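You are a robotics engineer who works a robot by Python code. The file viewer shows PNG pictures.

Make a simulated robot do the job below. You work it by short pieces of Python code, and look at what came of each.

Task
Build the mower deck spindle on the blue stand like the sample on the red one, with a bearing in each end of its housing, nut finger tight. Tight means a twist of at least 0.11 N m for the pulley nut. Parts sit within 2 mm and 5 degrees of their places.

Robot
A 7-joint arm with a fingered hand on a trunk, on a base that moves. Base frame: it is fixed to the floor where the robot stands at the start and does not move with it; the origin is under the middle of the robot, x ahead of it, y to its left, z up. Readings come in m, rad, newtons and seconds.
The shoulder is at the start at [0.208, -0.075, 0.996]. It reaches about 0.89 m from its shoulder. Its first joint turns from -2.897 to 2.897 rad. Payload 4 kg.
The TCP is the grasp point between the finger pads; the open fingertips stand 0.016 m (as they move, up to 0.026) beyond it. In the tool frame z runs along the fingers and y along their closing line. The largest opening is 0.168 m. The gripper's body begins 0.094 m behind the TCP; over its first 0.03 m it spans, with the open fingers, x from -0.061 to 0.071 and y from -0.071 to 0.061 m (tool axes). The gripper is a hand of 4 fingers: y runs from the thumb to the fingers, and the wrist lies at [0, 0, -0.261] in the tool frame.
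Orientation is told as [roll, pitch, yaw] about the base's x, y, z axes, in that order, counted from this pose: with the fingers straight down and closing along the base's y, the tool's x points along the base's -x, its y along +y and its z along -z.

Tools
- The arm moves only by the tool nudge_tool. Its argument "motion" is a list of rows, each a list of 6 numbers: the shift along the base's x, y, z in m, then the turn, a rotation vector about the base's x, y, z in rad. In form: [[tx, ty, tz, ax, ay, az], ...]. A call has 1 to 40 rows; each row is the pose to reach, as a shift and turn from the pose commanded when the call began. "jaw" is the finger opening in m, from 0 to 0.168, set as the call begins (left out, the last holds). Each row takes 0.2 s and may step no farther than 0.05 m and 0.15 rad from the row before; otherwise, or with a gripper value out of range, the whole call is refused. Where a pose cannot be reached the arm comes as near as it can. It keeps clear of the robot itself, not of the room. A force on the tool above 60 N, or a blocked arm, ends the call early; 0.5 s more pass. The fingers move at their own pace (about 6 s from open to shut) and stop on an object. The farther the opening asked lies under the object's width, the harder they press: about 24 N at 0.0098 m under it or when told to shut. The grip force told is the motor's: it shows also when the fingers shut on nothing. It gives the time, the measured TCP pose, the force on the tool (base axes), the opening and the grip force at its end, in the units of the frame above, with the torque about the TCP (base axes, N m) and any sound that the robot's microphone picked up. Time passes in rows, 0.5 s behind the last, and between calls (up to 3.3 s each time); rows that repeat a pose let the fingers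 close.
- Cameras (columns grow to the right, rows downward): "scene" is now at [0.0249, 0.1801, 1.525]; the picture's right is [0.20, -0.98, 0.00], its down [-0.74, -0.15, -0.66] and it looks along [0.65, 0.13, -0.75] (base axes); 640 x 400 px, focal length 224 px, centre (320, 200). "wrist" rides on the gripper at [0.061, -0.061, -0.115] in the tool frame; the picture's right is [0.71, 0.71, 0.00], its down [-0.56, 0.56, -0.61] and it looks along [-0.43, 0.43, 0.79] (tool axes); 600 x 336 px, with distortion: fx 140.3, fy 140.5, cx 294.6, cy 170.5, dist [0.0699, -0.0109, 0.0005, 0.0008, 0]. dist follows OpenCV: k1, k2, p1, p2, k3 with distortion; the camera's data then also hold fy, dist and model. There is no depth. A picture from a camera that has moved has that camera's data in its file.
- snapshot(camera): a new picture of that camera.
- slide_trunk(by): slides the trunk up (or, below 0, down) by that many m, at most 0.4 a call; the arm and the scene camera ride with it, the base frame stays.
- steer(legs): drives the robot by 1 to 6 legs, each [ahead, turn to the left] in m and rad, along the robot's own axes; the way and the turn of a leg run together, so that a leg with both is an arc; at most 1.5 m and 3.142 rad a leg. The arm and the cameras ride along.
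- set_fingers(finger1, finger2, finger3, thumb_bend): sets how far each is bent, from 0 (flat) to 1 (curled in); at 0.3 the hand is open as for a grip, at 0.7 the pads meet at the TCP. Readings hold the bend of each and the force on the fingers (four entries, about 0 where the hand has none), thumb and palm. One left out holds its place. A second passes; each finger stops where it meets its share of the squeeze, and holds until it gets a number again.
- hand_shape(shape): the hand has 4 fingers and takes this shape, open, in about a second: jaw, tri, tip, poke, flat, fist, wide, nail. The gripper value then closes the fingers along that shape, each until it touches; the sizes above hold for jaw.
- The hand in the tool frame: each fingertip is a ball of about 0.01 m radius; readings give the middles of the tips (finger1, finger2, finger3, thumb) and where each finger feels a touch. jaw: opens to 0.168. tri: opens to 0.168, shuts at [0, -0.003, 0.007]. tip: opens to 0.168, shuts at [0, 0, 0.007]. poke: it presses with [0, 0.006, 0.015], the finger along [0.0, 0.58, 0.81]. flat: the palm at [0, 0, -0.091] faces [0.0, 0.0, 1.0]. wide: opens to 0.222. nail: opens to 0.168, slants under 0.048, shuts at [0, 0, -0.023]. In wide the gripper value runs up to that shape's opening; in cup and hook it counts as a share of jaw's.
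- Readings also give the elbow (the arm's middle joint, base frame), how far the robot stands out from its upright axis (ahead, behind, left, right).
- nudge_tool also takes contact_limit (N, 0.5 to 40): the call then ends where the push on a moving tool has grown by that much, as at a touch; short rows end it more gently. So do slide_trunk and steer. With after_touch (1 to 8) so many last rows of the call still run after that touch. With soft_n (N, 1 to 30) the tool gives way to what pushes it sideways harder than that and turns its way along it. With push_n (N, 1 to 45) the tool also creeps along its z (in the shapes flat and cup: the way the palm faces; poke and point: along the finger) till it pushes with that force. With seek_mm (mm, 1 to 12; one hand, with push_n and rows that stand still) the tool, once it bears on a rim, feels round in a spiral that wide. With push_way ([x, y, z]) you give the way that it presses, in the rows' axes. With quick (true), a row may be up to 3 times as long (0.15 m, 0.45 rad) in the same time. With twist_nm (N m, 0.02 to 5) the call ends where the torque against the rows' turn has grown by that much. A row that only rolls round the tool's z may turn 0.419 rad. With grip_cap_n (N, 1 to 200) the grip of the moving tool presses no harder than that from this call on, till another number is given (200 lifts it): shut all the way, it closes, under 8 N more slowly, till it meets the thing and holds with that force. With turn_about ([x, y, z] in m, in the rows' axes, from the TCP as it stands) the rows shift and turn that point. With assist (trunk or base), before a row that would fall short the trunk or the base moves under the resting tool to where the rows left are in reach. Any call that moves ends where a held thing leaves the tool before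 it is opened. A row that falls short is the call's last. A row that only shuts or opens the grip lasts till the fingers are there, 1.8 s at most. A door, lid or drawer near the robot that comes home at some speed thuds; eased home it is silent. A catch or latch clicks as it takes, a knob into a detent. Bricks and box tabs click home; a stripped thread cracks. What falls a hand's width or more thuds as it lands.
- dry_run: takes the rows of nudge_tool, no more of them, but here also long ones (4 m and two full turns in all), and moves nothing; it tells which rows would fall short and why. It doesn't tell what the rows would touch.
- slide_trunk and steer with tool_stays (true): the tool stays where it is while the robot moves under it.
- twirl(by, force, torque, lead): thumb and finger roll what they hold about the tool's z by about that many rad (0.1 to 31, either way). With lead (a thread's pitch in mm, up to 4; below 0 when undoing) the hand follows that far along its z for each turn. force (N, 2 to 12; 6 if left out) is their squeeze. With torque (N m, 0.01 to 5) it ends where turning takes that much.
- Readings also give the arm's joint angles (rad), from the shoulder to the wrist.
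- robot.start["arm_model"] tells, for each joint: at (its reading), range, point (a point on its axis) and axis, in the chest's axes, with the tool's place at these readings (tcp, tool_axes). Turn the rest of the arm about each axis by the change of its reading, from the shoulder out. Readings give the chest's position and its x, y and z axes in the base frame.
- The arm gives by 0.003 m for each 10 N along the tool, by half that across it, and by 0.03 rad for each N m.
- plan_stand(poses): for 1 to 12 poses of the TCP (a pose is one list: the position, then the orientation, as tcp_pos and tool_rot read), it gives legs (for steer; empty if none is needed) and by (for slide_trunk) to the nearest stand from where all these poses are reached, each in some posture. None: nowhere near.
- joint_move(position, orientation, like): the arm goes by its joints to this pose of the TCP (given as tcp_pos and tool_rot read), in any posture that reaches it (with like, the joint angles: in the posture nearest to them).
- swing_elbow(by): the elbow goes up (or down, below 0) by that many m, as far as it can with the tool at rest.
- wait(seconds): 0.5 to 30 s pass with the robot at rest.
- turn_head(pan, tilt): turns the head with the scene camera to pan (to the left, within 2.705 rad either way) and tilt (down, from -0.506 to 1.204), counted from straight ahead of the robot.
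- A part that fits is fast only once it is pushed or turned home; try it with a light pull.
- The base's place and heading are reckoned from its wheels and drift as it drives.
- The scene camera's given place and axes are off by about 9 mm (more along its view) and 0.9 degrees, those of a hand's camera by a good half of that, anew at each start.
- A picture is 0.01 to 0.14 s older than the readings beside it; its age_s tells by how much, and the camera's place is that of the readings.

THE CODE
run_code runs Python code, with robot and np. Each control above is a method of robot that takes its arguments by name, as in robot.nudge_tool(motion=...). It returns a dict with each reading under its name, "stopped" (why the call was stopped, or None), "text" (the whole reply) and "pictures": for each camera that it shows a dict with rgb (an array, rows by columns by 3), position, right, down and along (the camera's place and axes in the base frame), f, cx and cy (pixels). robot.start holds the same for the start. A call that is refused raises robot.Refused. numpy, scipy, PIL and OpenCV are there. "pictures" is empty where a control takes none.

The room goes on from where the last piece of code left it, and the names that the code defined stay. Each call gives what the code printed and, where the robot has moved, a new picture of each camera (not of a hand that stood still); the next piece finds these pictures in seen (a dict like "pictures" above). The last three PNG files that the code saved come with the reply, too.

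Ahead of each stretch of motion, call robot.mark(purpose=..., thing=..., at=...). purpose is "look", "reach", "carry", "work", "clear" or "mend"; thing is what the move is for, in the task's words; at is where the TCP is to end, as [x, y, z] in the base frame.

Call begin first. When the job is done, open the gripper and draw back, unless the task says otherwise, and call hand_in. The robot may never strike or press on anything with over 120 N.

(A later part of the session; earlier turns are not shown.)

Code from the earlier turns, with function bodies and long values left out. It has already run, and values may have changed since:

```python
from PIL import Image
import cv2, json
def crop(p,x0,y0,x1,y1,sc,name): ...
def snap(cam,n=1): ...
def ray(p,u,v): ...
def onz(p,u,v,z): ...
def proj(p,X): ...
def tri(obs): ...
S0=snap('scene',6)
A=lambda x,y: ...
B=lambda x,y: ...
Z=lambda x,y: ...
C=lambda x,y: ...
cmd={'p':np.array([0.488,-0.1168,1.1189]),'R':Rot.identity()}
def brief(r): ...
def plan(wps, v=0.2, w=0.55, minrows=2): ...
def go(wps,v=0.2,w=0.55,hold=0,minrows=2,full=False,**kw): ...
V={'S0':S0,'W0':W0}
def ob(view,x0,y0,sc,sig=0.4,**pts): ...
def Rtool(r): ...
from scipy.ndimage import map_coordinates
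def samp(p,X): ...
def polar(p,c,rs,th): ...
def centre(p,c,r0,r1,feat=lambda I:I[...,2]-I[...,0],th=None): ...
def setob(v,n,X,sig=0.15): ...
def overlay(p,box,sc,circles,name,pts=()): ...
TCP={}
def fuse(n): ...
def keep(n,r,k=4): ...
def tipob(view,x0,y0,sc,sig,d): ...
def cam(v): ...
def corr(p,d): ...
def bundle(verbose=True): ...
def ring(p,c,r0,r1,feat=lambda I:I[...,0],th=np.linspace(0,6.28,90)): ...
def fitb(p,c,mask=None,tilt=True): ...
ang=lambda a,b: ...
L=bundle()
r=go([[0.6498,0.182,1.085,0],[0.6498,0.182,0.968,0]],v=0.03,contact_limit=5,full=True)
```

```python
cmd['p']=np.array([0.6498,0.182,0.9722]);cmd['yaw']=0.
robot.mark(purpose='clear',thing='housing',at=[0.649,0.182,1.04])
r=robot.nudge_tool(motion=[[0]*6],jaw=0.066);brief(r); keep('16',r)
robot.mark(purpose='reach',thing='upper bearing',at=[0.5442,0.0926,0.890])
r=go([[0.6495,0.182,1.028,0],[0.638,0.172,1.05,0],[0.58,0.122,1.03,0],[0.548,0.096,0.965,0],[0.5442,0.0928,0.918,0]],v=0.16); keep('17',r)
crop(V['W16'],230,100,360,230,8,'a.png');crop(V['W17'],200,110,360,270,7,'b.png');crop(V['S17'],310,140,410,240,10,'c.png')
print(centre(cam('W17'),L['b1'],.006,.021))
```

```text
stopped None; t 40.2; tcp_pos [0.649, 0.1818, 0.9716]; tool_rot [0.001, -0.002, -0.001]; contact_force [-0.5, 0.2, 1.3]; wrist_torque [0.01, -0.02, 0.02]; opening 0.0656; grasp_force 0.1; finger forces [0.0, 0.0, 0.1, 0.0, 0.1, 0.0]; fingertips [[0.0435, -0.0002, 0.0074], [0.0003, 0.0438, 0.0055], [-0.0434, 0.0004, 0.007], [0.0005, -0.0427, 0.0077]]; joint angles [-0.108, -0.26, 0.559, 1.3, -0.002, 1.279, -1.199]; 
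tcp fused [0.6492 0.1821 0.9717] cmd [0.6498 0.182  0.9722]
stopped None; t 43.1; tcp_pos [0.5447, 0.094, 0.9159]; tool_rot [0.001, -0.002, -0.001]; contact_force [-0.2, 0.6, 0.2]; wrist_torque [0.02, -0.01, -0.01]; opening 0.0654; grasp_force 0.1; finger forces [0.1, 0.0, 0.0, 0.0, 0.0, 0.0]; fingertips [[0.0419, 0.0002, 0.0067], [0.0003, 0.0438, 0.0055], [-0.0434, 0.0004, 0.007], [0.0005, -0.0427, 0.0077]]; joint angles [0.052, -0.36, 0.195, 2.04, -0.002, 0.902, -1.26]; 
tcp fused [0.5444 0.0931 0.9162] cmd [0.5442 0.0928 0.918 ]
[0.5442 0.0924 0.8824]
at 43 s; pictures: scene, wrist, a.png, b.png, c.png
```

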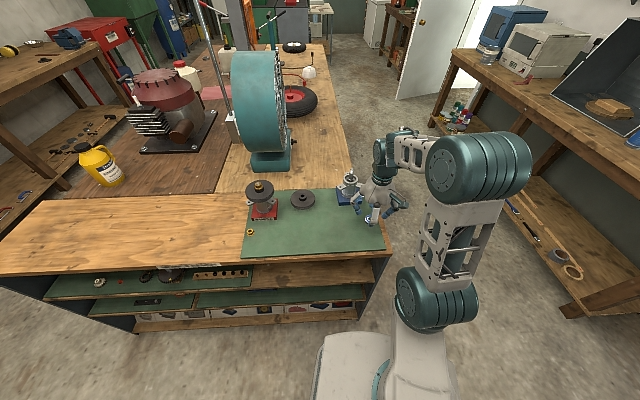

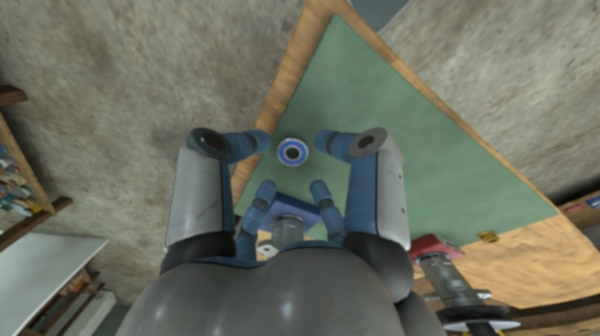

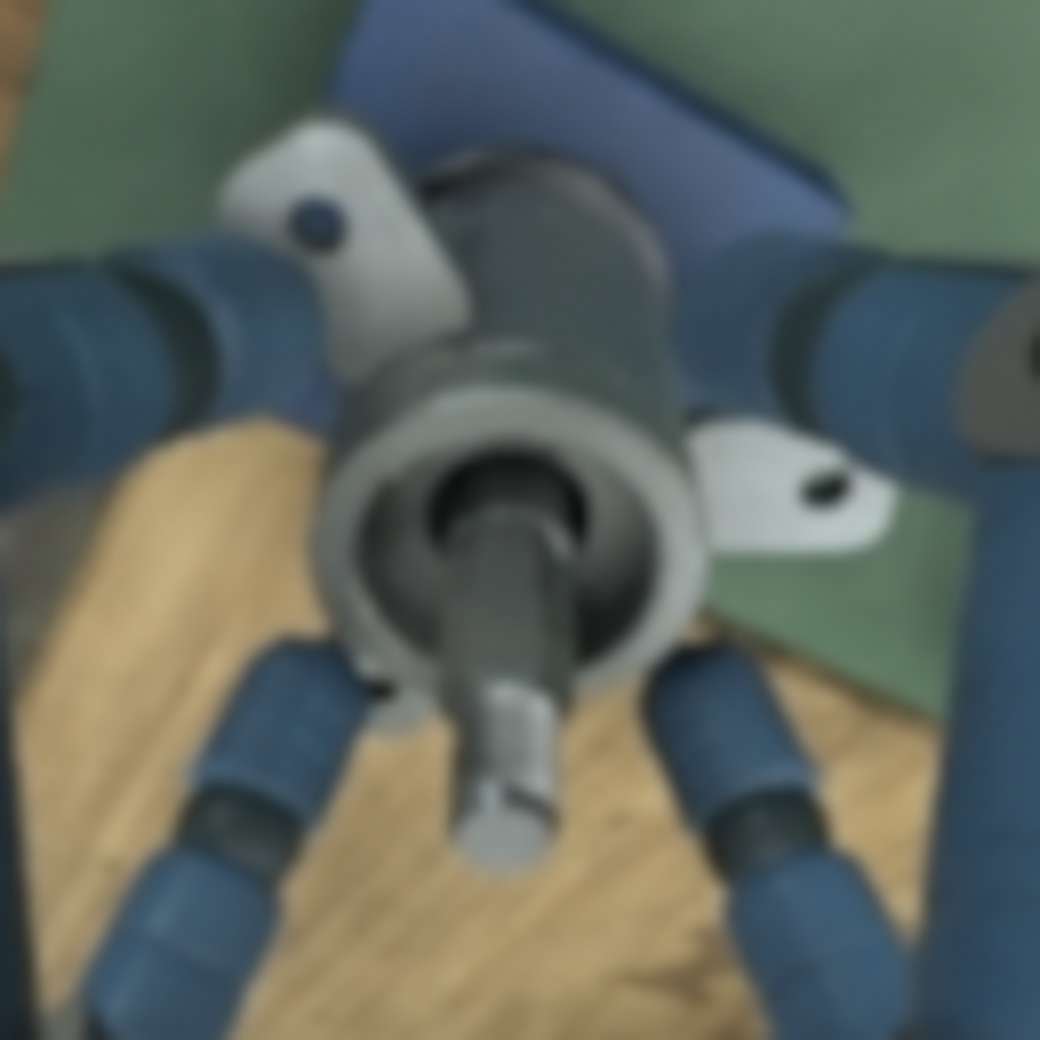

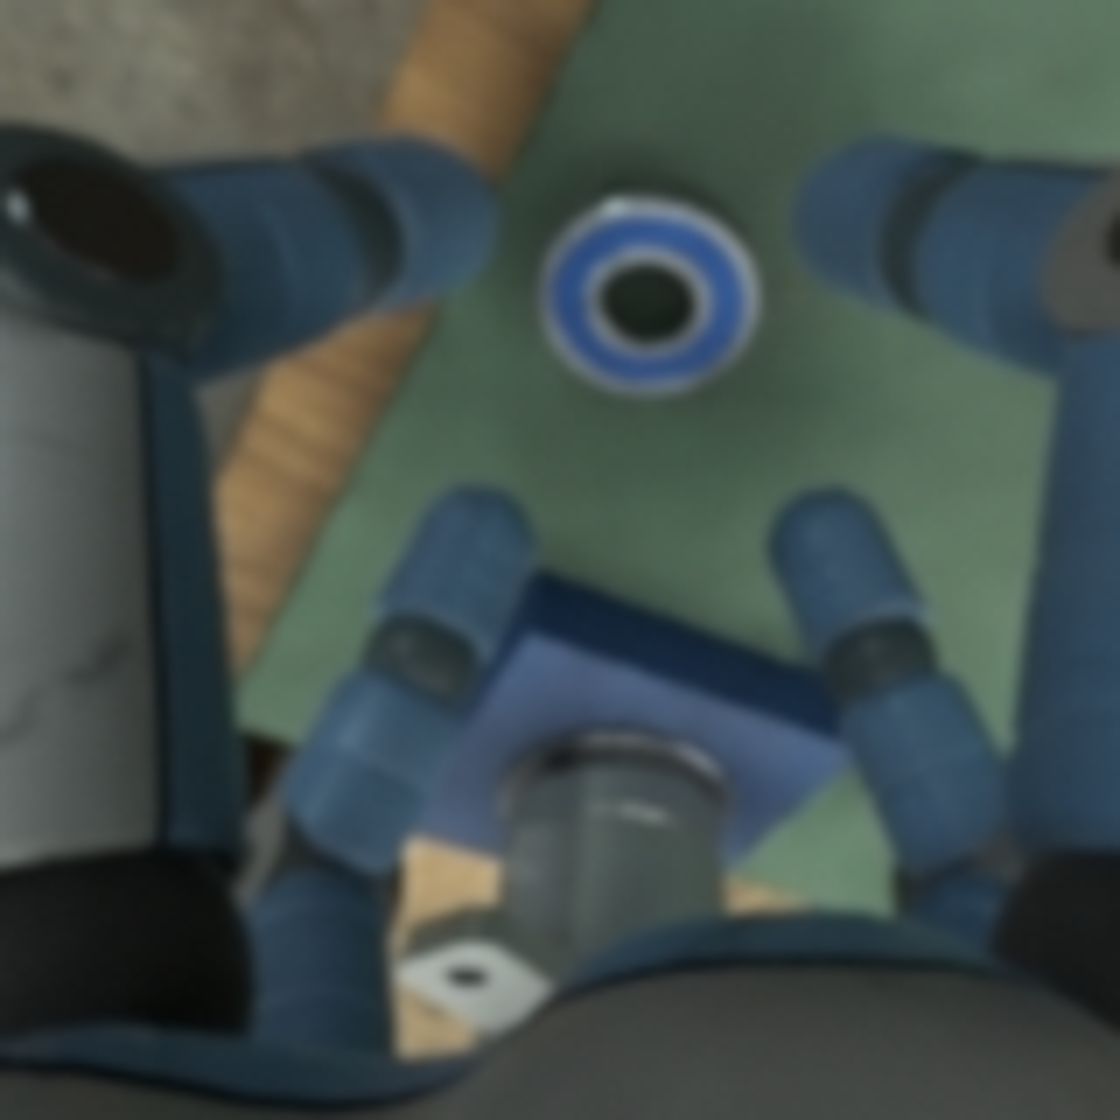

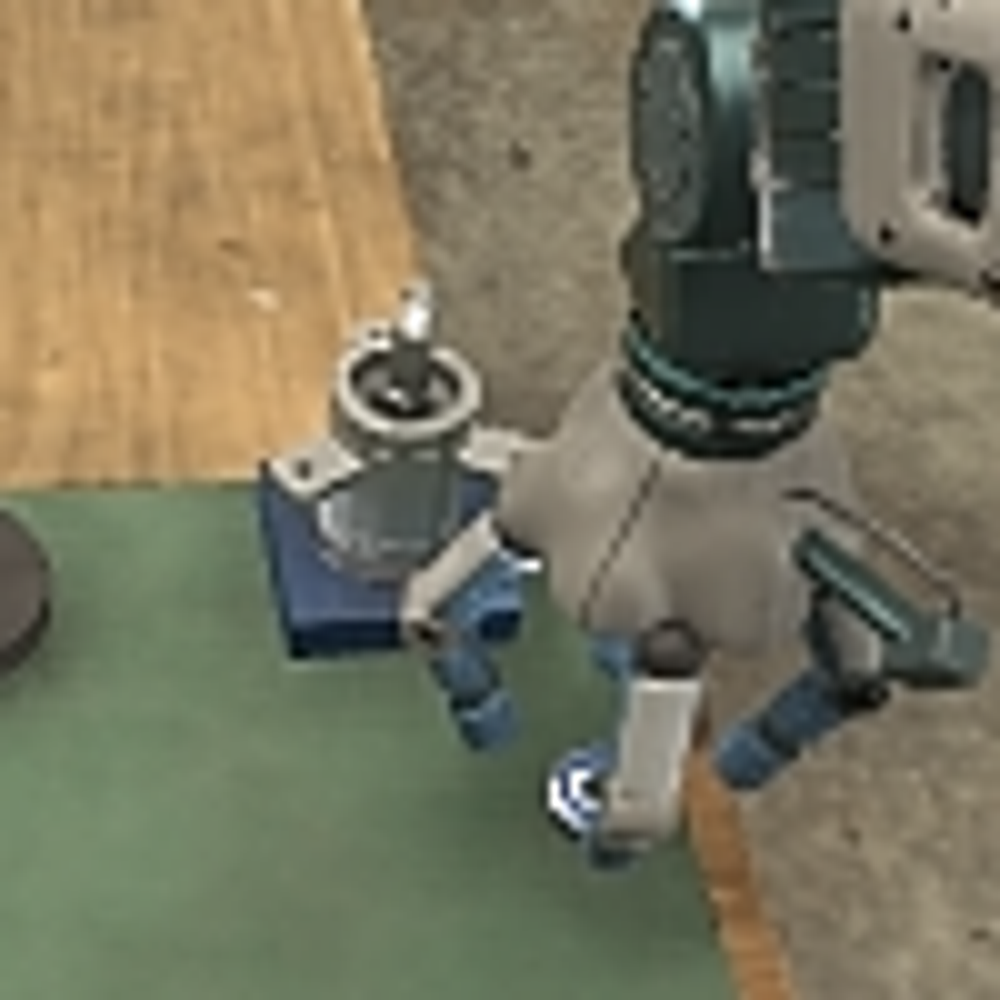

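```python
r=go([[0.5442,0.0925,0.8908,0]],v=0.03,jaw=0.052,contact_limit=3)
if r['tcp_pos'][2]<0.893:
    cmd['p']=np.array([0.5442,0.0925,r['tcp_pos'][2]+0.001 if r['stopped'] else 0.8908]);cmd['yaw']=0.
    r=robot.nudge_tool(motion=[[0]*6],jaw=0.0,grip_cap_n=12);print(r['text']); keep('18',r)
    crop(V['W18'],230,110,360,240,8,'a.png')
    x,cst=fitb(cam('W18'),TCP['18']+[0.0,0.0,-0.006]); print(x,x[:3]-TCP['18'],cst)
    print(centre(cam('W18'),TCP['18']+[0.00,0.00,-.006],.006,.018)-TCP['18'])
```

```text
stopped None; t 45.0; tcp_pos [0.5442, 0.0924, 0.8895]; tool_rot [0.001, -0.003, -0.001]; contact_force [0.0, -0.6, 0.1]; wrist_torque [0.02, -0.01, -0.01]; opening 0.0526; grasp_force 0.0; finger forces [0.1, 0.0, 0.1, 0.0, 0.1, 0.1]; fingertips [[0.0358, 0.0002, 0.0068], [0.0004, 0.0371, 0.0057], [-0.0343, 0.0, 0.0075], [0.0006, -0.0355, 0.0068]]; joint angles [0.054, -0.363, 0.251, 2.075, -0.002, 0.812, -1.26]; 
t: 46.5
tcp_pos: [0.544, 0.0923, 0.8892]
tool_rot: [0.001, -0.002, -0.001]
contact_force: [0.2, 0.0, -0.1]
mean force: [0.13, -0.17, 0.33]
wrist_torque: [-0.02, 0.02, -0.01]
opening: 0.0356
grasp_force: 12.4
shape: jaw
bend: [0.62, 0.62, 0.62, 0.62]
finger forces: [10.8, 10.4, 10.6, 0.0, 11.4, 0.0]
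fingertips: [[0.0277, -0.0001, 0.0059], [0.0004, 0.0268, 0.0064], [-0.0255, -0.0002, 0.0059], [-0.0002, -0.0241, 0.0065]]
touch: [[0.0197, -0.0018, 0.0059], [0.0011, 0.0207, 0.0059], [-0.019, 0.001, 0.0052], [-0.0015, -0.0179, 0.0062]]
joint angles: [0.054, -0.363, 0.253, 2.075, -0.002, 0.812, -1.26]
elbow: [0.3197, 0.0194, 1.3205]
joints allow a turn about the tool's z of: [4.538, -1.92]
trunk travel left (down, up): [-0.56, 0.03]
robot x, y, heading: [-0.0021, -0.0008, 0.003]
stands out: [0.619, 0.255, 0.267, 0.267]
chest position: [-0.0002, 0.0001, 1.0761]
chest axes: [[1.0, 0.0, -0.0001], [0.0, 1.0, -0.0001], [0.0001, 0.0001, 1.0]]
head pan, tilt: [0.199, 0.85]
tcp fused [0.5439 0.0927 0.8898] cmd [0.5442 0.0925 0.8908]
[0.5446 0.0952 0.8827 0.0112 0.0505] [ 0.0007  0.0025 -0.0071] 2045.032743200753
[ 0.0003  0.0018 -0.006 ]
at 46 s; pictures: scene, wrist, a.png
```

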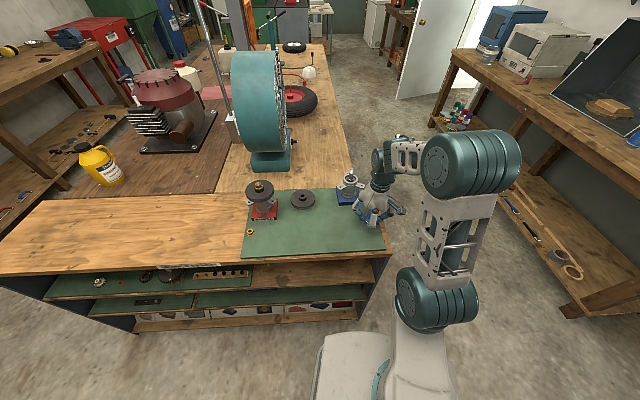

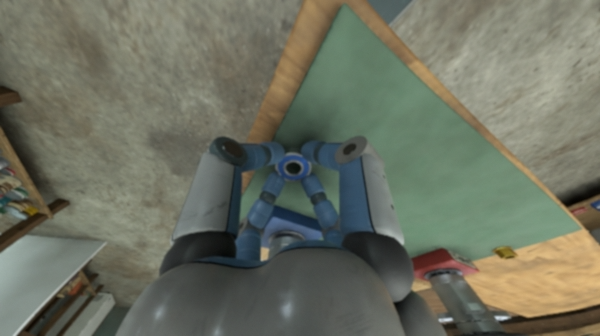

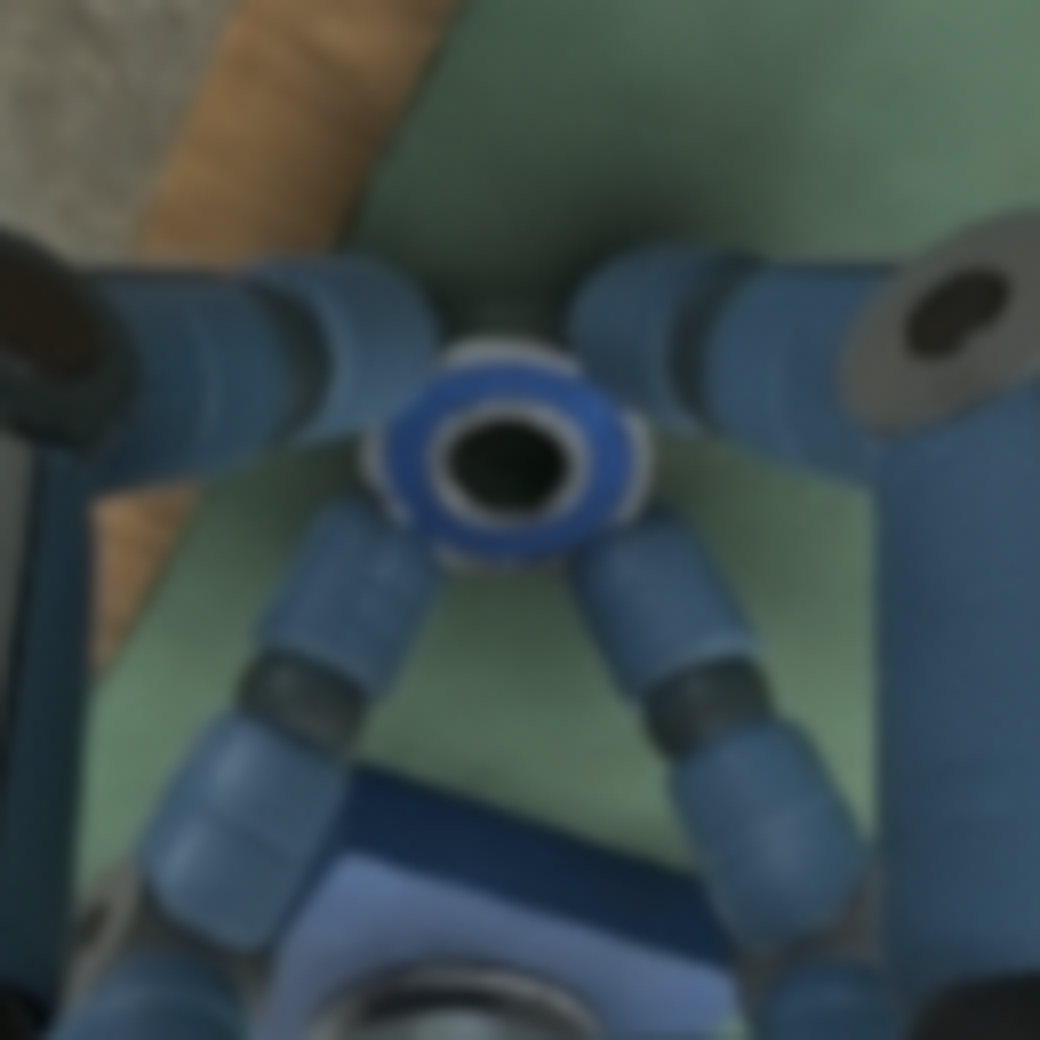

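```python
robot.mark(purpose='carry',thing='upper bearing',at=[0.6484,0.1814,0.986])
r=go([[0.5442,0.0925,0.95,0],[0.565,0.11,1.035,0],[0.62,0.157,1.062,0],[0.643,0.177,1.058,0],[0.6483,0.1814,1.046,0]],v=0.15); keep('19',r)
p=cam('W19'); cb=centre(p,TCP['19']+[0,0.001,-.0055],.0105,.018); print(cb,cb-TCP['19'])
overlay(p,(230,90,360,220),8,[(.6482,.1825,.969,.0265),(.6482,.1825,.969,.0205),(*cb,.02)],'a.png')
```

```text
stopped None; t 49.4; tcp_pos [0.6475, 0.1806, 1.044]; tool_rot [-0.001, 0.0, -0.001]; contact_force [-0.3, 0.3, -0.6]; wrist_torque [0.01, -0.03, 0.04]; opening 0.0355; grasp_force 12.4; finger forces [10.7, 10.3, 10.5, 0.0, 10.7, 0.0]; fingertips [[0.0277, -0.0001, 0.0059], [0.0004, 0.0268, 0.0064], [-0.0255, -0.0002, 0.0059], [-0.0002, -0.0241, 0.0065]]; joint angles [-0.129, -0.232, 0.532, 1.089, -0.007, 1.52, -1.203]; 
tcp fused [0.6474 0.1813 1.0439] cmd [0.6483 0.1814 1.046 ]
[0.6477 0.1827 1.0384] [ 0.0003  0.0014 -0.0055]
at 49 s; pictures: scene, wrist, a.png
```

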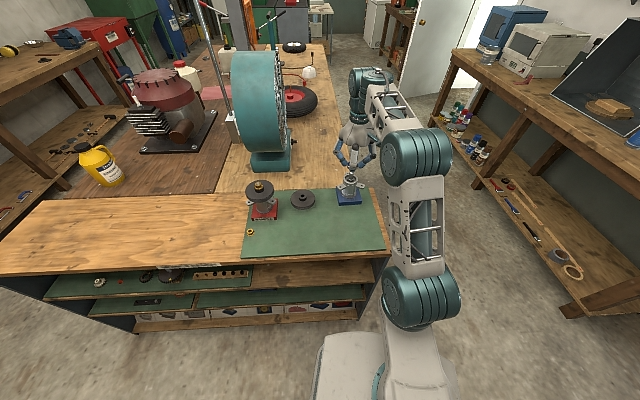

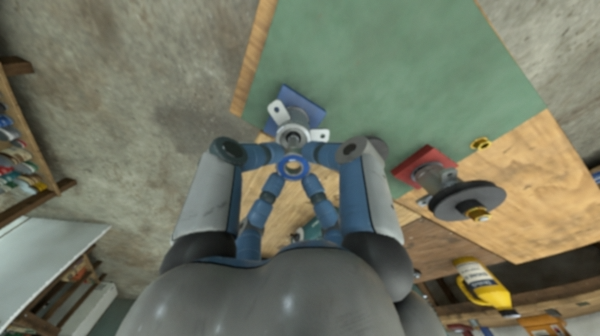

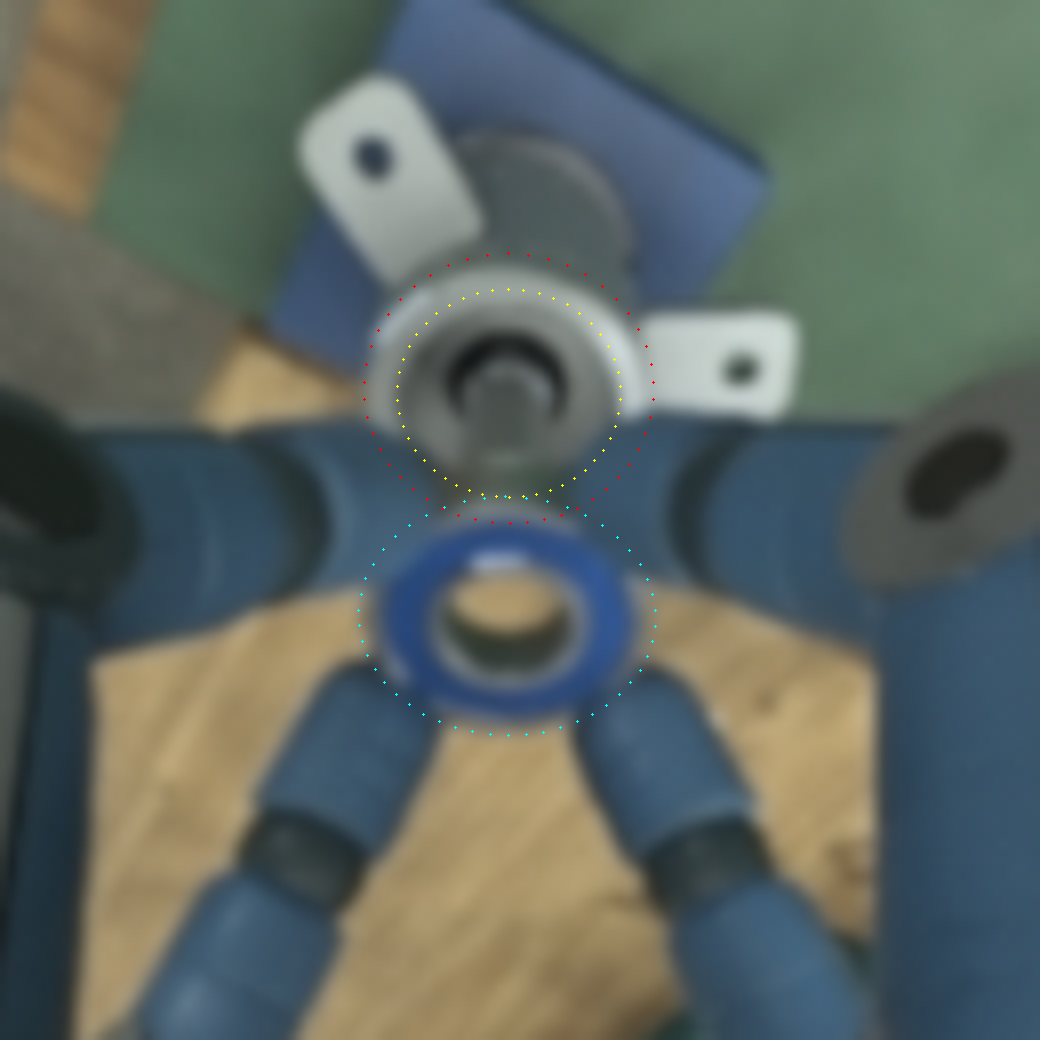

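```python
r=go([[0.6488,0.1816,1.036,0],[0.6488,0.1816,0.984,0]],v=0.03,contact_limit=3,full=True); keep('20',r)
crop(V['W20'],230,100,360,230,8,'a.png')
```

```text
t: 52.7
tcp_pos: [0.6494, 0.1804, 0.9869]
tool_rot: [0.001, -0.003, -0.001]
contact_force: [0.0, -1.3, 1.0]
wrist_torque: [-0.02, -0.02, 0.0]
opening: 0.0359
grasp_force: 11.4
shape: jaw
bend: [0.62, 0.62, 0.62, 0.62]
finger forces: [11.8, 11.1, 11.6, 0.0, 10.9, 0.0]
fingertips: [[0.0257, -0.0008, 0.0064], [0.0004, 0.0268, 0.0064], [-0.0255, -0.0002, 0.0059], [-0.0002, -0.0241, 0.0065]]
touch: [[0.0202, -0.0012, 0.0057], [0.001, 0.0215, 0.0053], [-0.0204, 0.0011, 0.0077], [-0.0014, -0.0195, 0.0058]]
joint angles: [-0.103, -0.265, 0.546, 1.265, 0.0, 1.326, -1.199]
elbow: [0.3819, 0.0751, 1.2816]
joints allow a turn about the tool's z of: [4.363, -2.967]
trunk travel left (down, up): [-0.56, 0.03]
robot x, y, heading: [-0.0021, -0.0008, 0.003]
stands out: [0.724, 0.255, 0.267, 0.267]
chest position: [-0.0003, 0.0001, 1.0761]
chest axes: [[1.0, 0.0, 0.0], [0.0, 1.0, -0.0001], [0.0, 0.0001, 1.0]]
head pan, tilt: [0.199, 0.85]
stopped in row 13: the force on the tool changed by as much as was asked; the commanded pose now lies on the row's line, as far along as the tool got
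tcp fused [0.6487 0.1813 0.9873] cmd [0.6494 0.1804 0.9869]
at 53 s; pictures: scene, wrist, a.png
```

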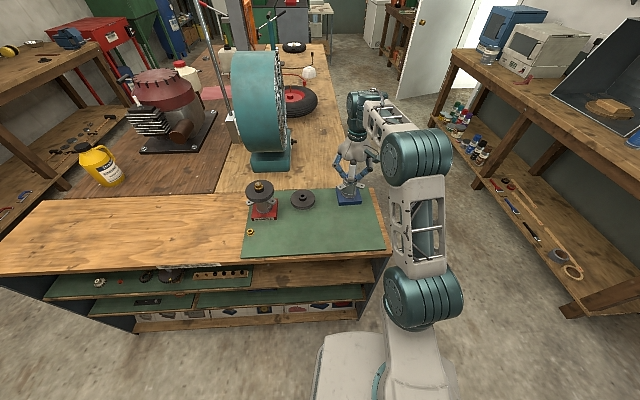

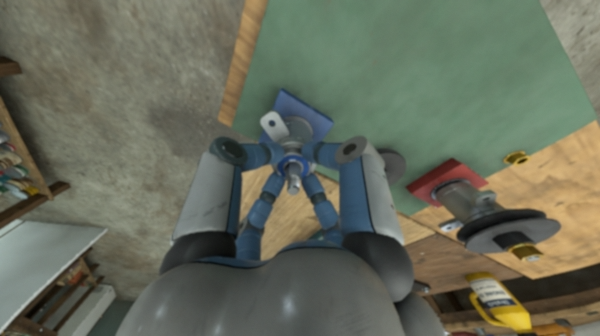

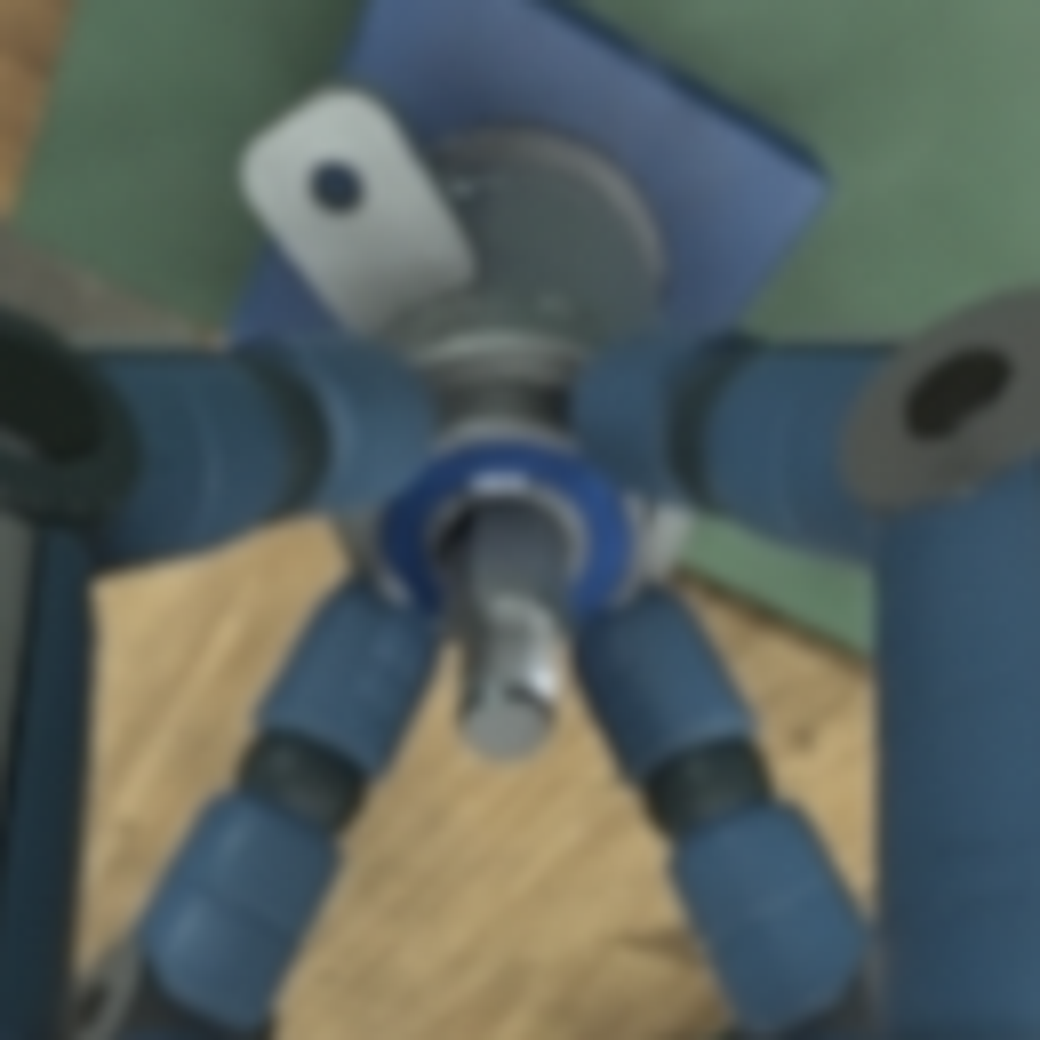

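```python
cmd['p']=np.array([0.6488,0.1816,0.9883]);cmd['yaw']=0.
robot.mark(purpose='clear',thing='upper bearing',at=[0.6487,0.1815,0.988])
r=robot.nudge_tool(motion=[[0]*6],jaw=0.06);print(r['text']); keep('21',r)
p=cam('W21'); crop(p,230,100,360,230,8,'a.png')
for z in (.967,.969,.971): print(centre(p,[.648,.182,z],.0105,.018,th=np.radians(225)+np.linspace(-1.9,1.9,50)))
```

```text
t: 53.9
tcp_pos: [0.6494, 0.1805, 0.9866]
tool_rot: [0.001, -0.002, -0.001]
contact_force: [-0.5, 0.3, 0.2]
mean force: [-0.04, -0.02, 0.24]
wrist_torque: [-0.01, -0.05, 0.02]
opening: 0.0605
grasp_force: 0.0
shape: jaw
bend: [0.56, 0.56, 0.56, 0.55]
finger forces: [0.1, 0.0, 0.1, 0.1, 0.0, 0.1]
fingertips: [[0.039, -0.0003, 0.0072], [-0.0001, 0.0393, 0.0051], [-0.0393, -0.0002, 0.0074], [0.0001, -0.0392, 0.0062]]
joint angles: [-0.103, -0.265, 0.546, 1.265, -0.002, 1.326, -1.199]
elbow: [0.3804, 0.0743, 1.2812]
joints allow a turn about the tool's z of: [4.363, -2.967]
trunk travel left (down, up): [-0.56, 0.03]
robot x, y, heading: [-0.0021, -0.0008, 0.003]
stands out: [0.732, 0.255, 0.267, 0.267]
chest position: [-0.0002, 0.0001, 1.0762]
chest axes: [[1.0, 0.0, -0.0001], [0.0, 1.0, -0.0001], [0.0001, 0.0001, 1.0]]
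head pan, tilt: [0.199, 0.85]
tcp fused [0.6486 0.1814 0.987 ] cmd [0.6488 0.1816 0.9883]
[0.6507 0.1851 0.967 ]
[0.6497 0.1841 0.969 ]
[0.6486 0.1831 0.971 ]
at 54 s; pictures: scene, wrist, a.png
```

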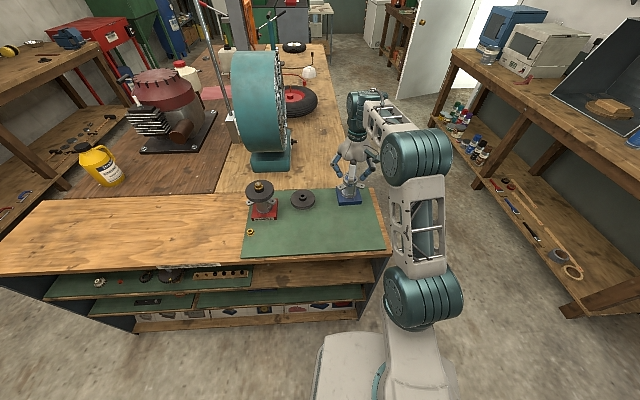

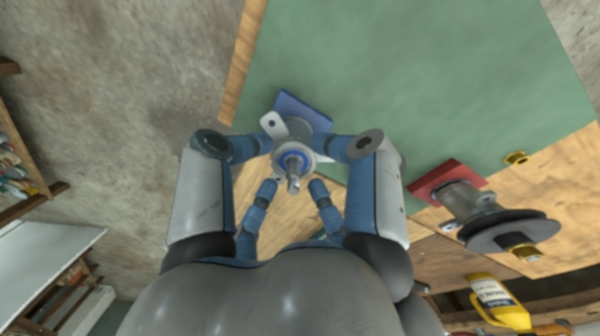

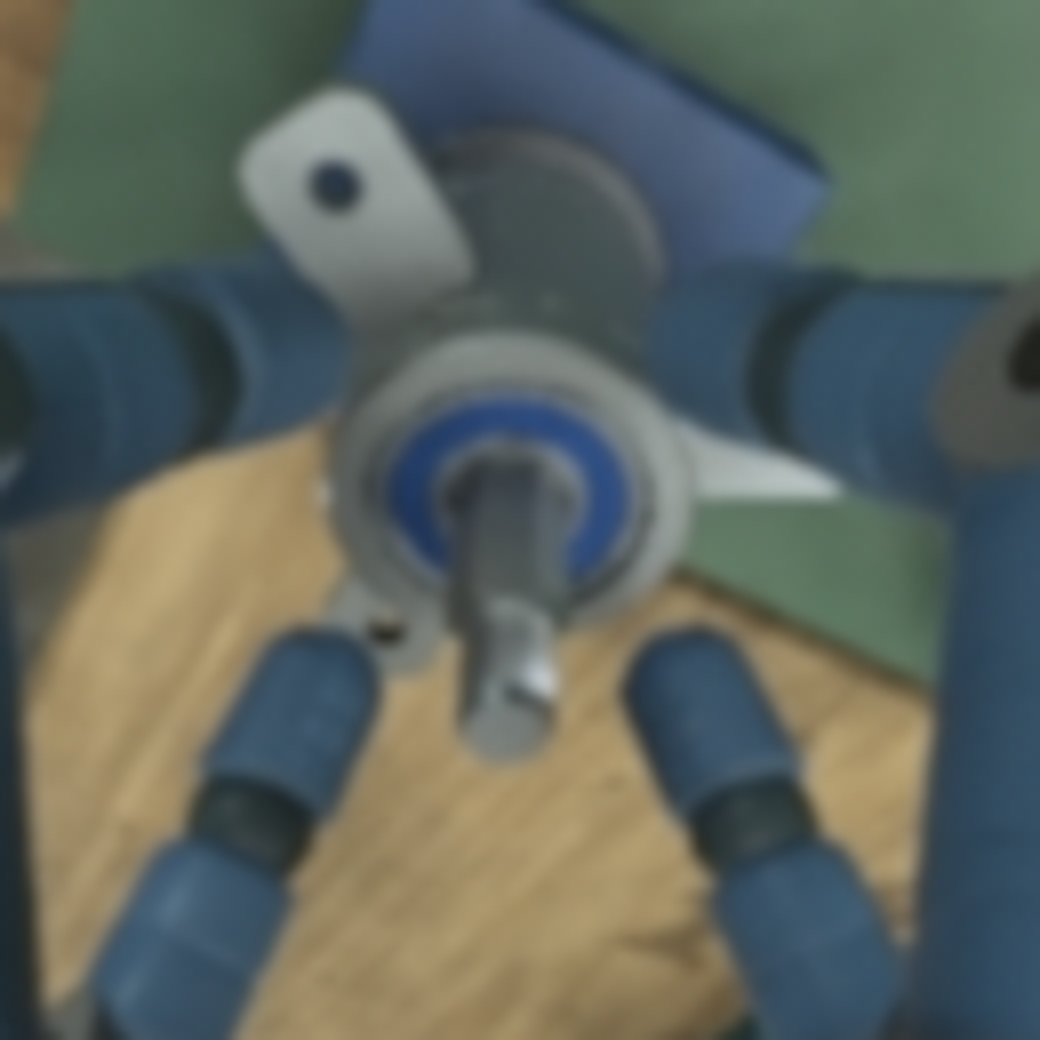

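```python
def rect(p,c,half,n=400):
    g=np.linspace(-half,half,n); X=np.stack([c[0]+g[None,:]+0*g[:,None],c[1]-g[:,None]+0*g[None,:],np.full((n,n),c[2])],-1); return samp(p,X)
def samp(p,X,order=3):
    uv=proj(p,X.reshape(-1,3))-0.5
    x0,y0=np.clip(np.floor(uv.min(0)).astype(int)-6,0,None); x1,y1=np.ceil(uv.max(0)).astype(int)+7
    im=p.get('frgb',p['rgb'])[y0:y1,x0:x1].astype(float)
    return np.stack([map_coordinates(im[...,c],[uv[:,1]-y0,uv[:,0]-x0],order=order,mode='nearest') for c in range(3)],-1).reshape(X.shape[:-1]+(3,))
p=cam('W21'); cb=centre(p,[.648,.182,.970],.0105,.018,th=np.radians(225)+np.linspace(-1.9,1.9,50)); print(cb)
im=np.clip(rect(p,cb,.035,900)*1.4,0,255).astype(np.uint8).copy()
for rr in(.0265,.0205,.017): cv2.circle(im,(450,450),int(rr/.035*450),(255,0,0),1)
Image.fromarray(im).save('a.png')
def norm(I):
    I=I.mean(-1); a,b=np.percentile(I,[1,99]); return np.clip((I-a)/(b-a)*255,0,255).astype(np.uint8)
vs=['W4','W5','W8','W9','W11','W12','W13','S0']
T=[norm(rect(cam(v),L['pul'],.02,300)) for v in vs]
Image.fromarray(np.vstack([np.hstack(T[:4]),np.hstack(T[4:])])).save('b.png')
overlay(cam('W12'),(240,195,320,255),12,[(*L['pul'],.0145),(*L['pul'],.008),(*L['pul'][:2],.888,.045),(*L['pul'][:2],.872,.045)],'c.png')
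```

```text
[0.6492 0.1836 0.97  ]
at 54 s; pictures: a.png, b.png, c.png
```

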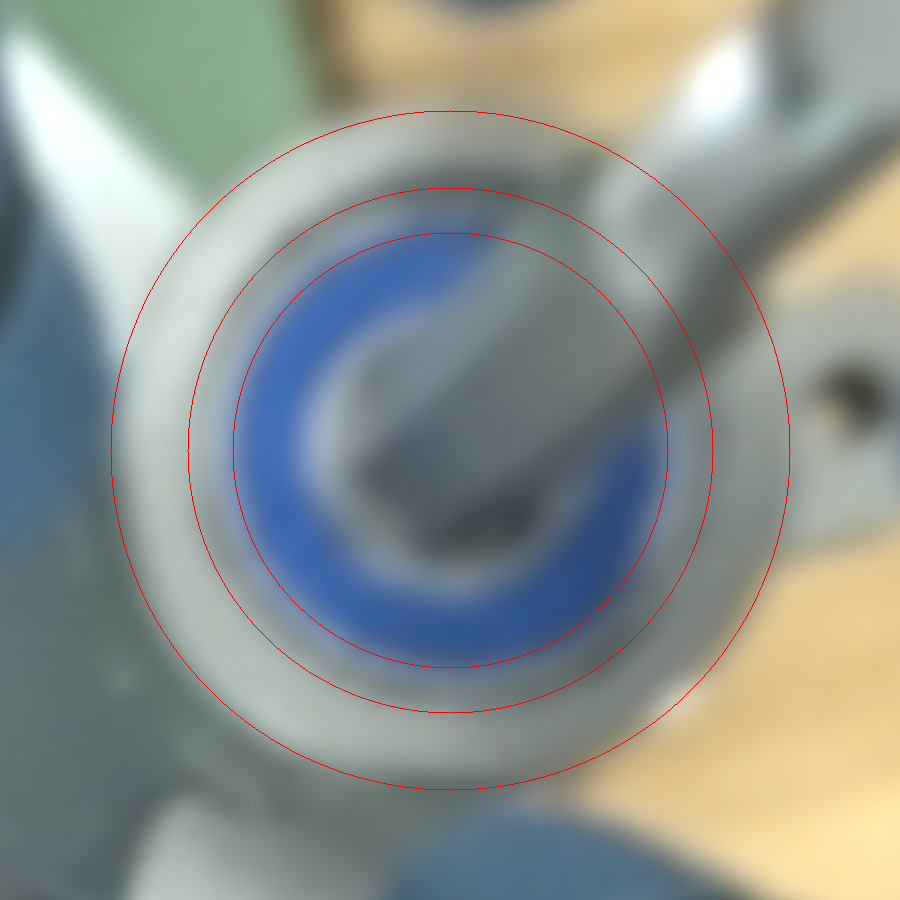

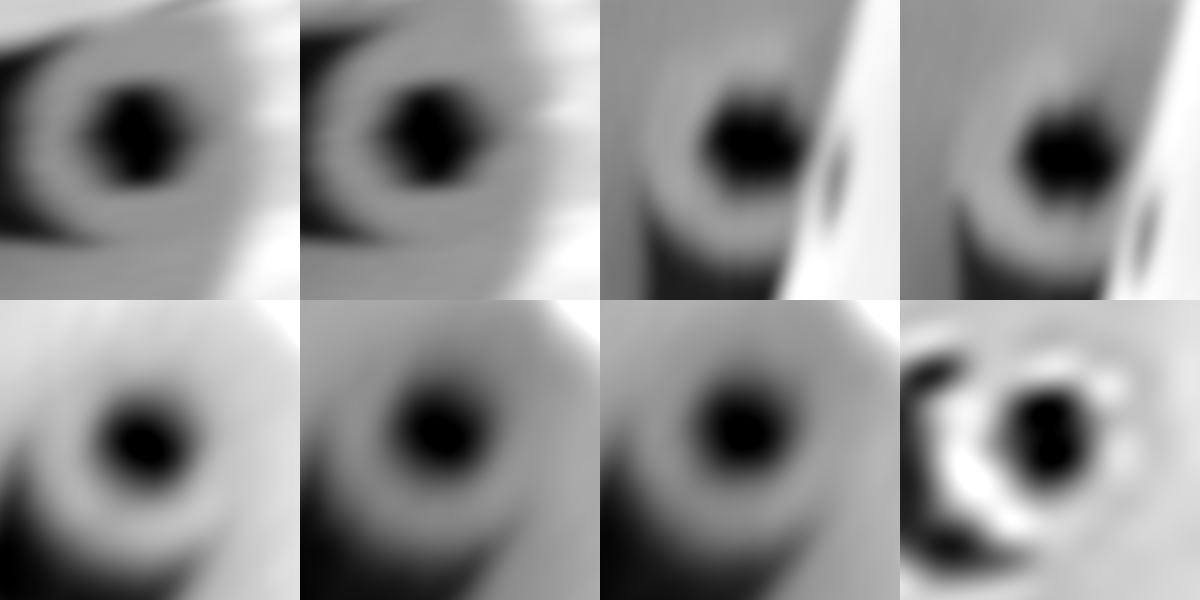

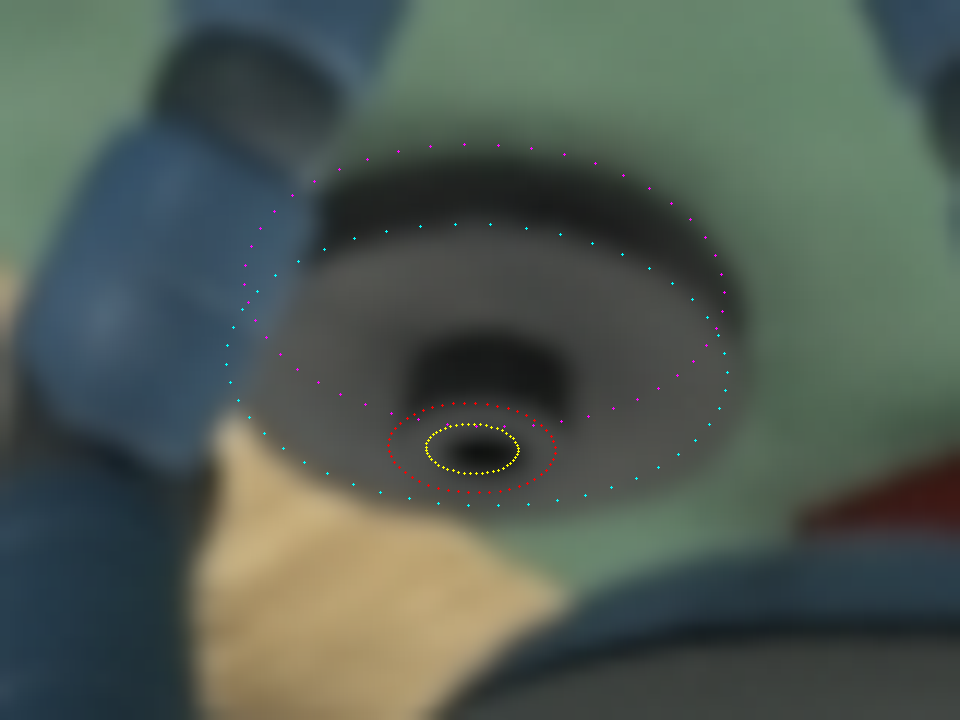

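```python
crop(S0,200,30,340,220,6,'a.png');crop(V['W14'],250,170,500,336,5,'b.png');crop(V['W4'],0,170,460,336,3,'c.png')
print(onz(cam('S0'),290,171,.858),onz(cam('S0'),253,172,.858))
```

```text
[0.7734 0.4597 0.858 ] [0.7358 0.6223 0.858 ]
at 54 s; pictures: a.png, b.png, c.png
```

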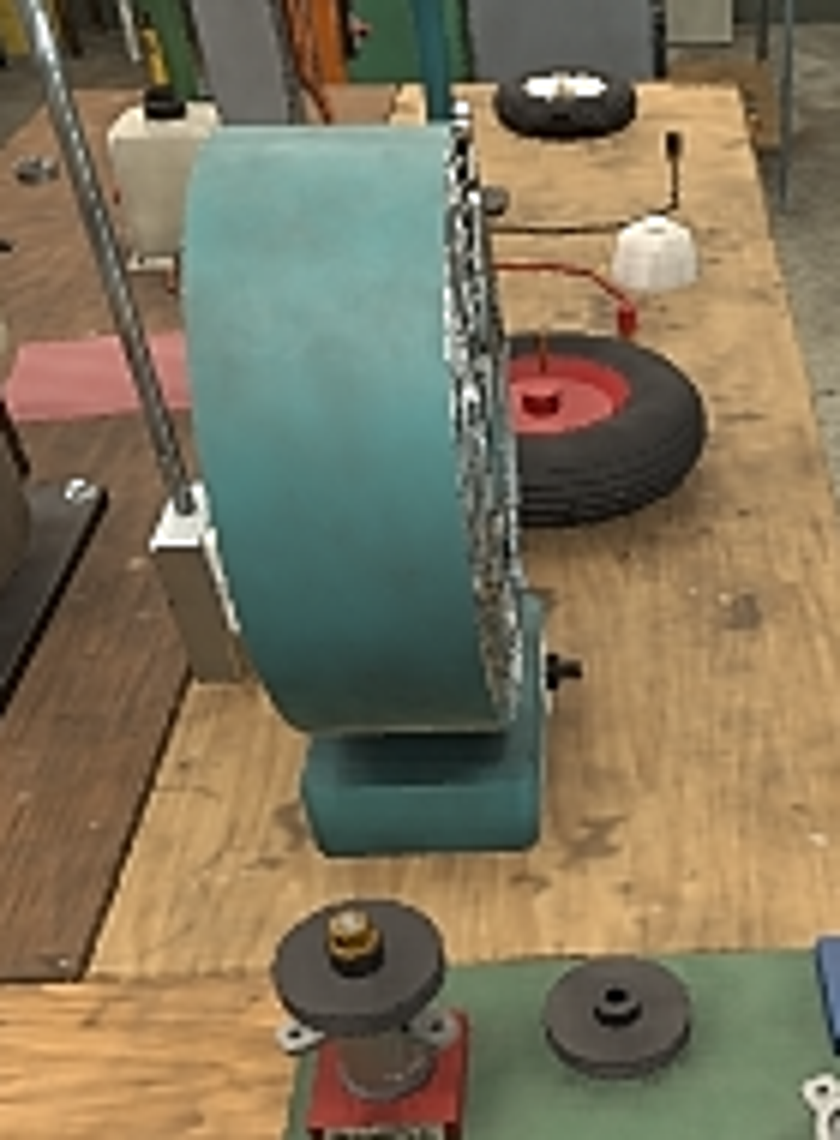

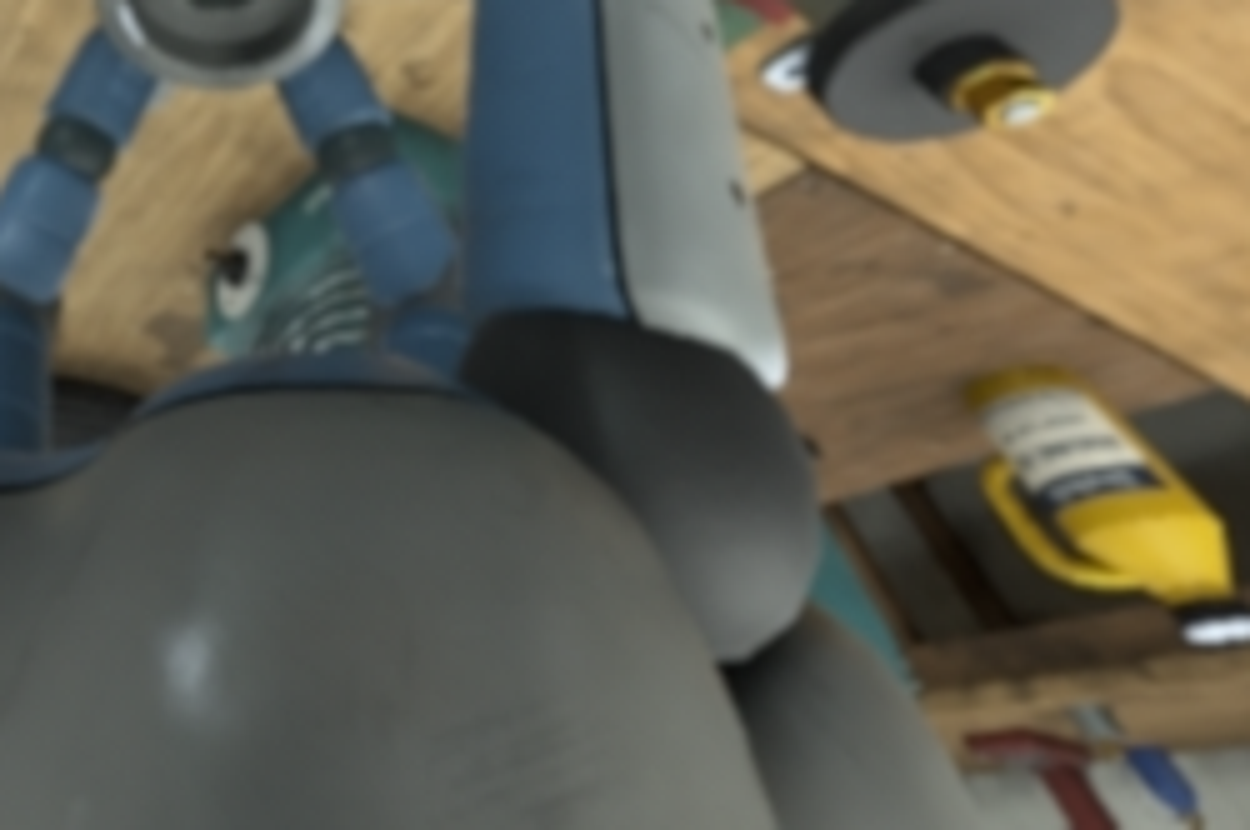

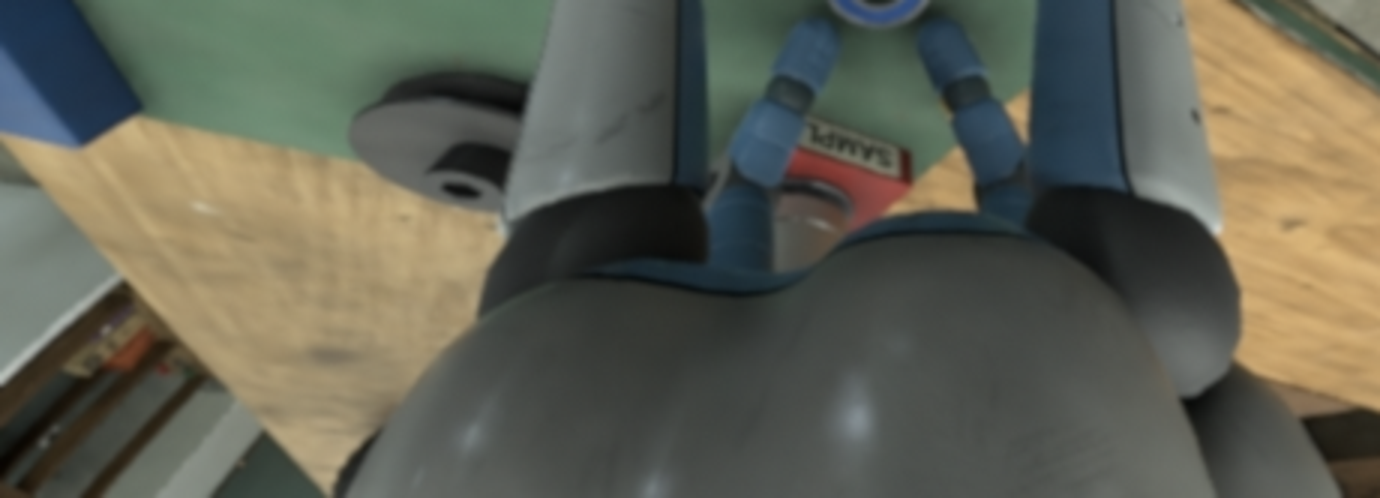

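```python
robot.mark(purpose='reach',thing='pulley',at=[0.593,0.354,0.890])
r=go([[0.6488,0.1816,1.028,0],[0.643,0.20,1.052,-0.03],[0.618,0.28,1.045,-0.17],[0.597,0.342,0.995,-0.28],[0.593,0.354,0.925,-0.30]],v=0.16,jaw=0.112); keep('22',r,10)
p=cam('W22'); cp=centre(p,L['pul'],.003,.012,feat=lambda I:I.mean(-1)); print(cp)
overlay(p,(220,90,370,220),8,[(*cp,.0145),(*cp[:2],.888,.0455),(*cp[:2],.872,.0455)],'a.png')
Image.fromarray(norm(rect(p,cp,.02,800))).save('b.png')
```

```text
stopped None; t 56.9; tcp_pos [0.5923, 0.3534, 0.9246]; tool_rot [0.002, 0.001, -0.298]; contact_force [-0.6, 0.2, 0.0]; wrist_torque [-0.01, 0.01, -0.01]; opening 0.1108; grasp_force 0.0; finger forces [0.0, 0.0, 0.0, 0.0, 0.0, 0.0]; fingertips [[0.0641, 0.0, 0.007], [-0.0002, 0.0644, 0.0072], [-0.0653, 0.0001, 0.0068], [-0.0001, -0.0647, 0.0062]]; joint angles [-0.351, -0.316, 0.709, 1.22, -0.003, 1.213, -0.604]; 
tcp fused [0.5927 0.3538 0.9245] cmd [0.593 0.354 0.925]
[0.5949 0.3554 0.9014]
at 57 s; pictures: scene, wrist, a.png, b.png
```

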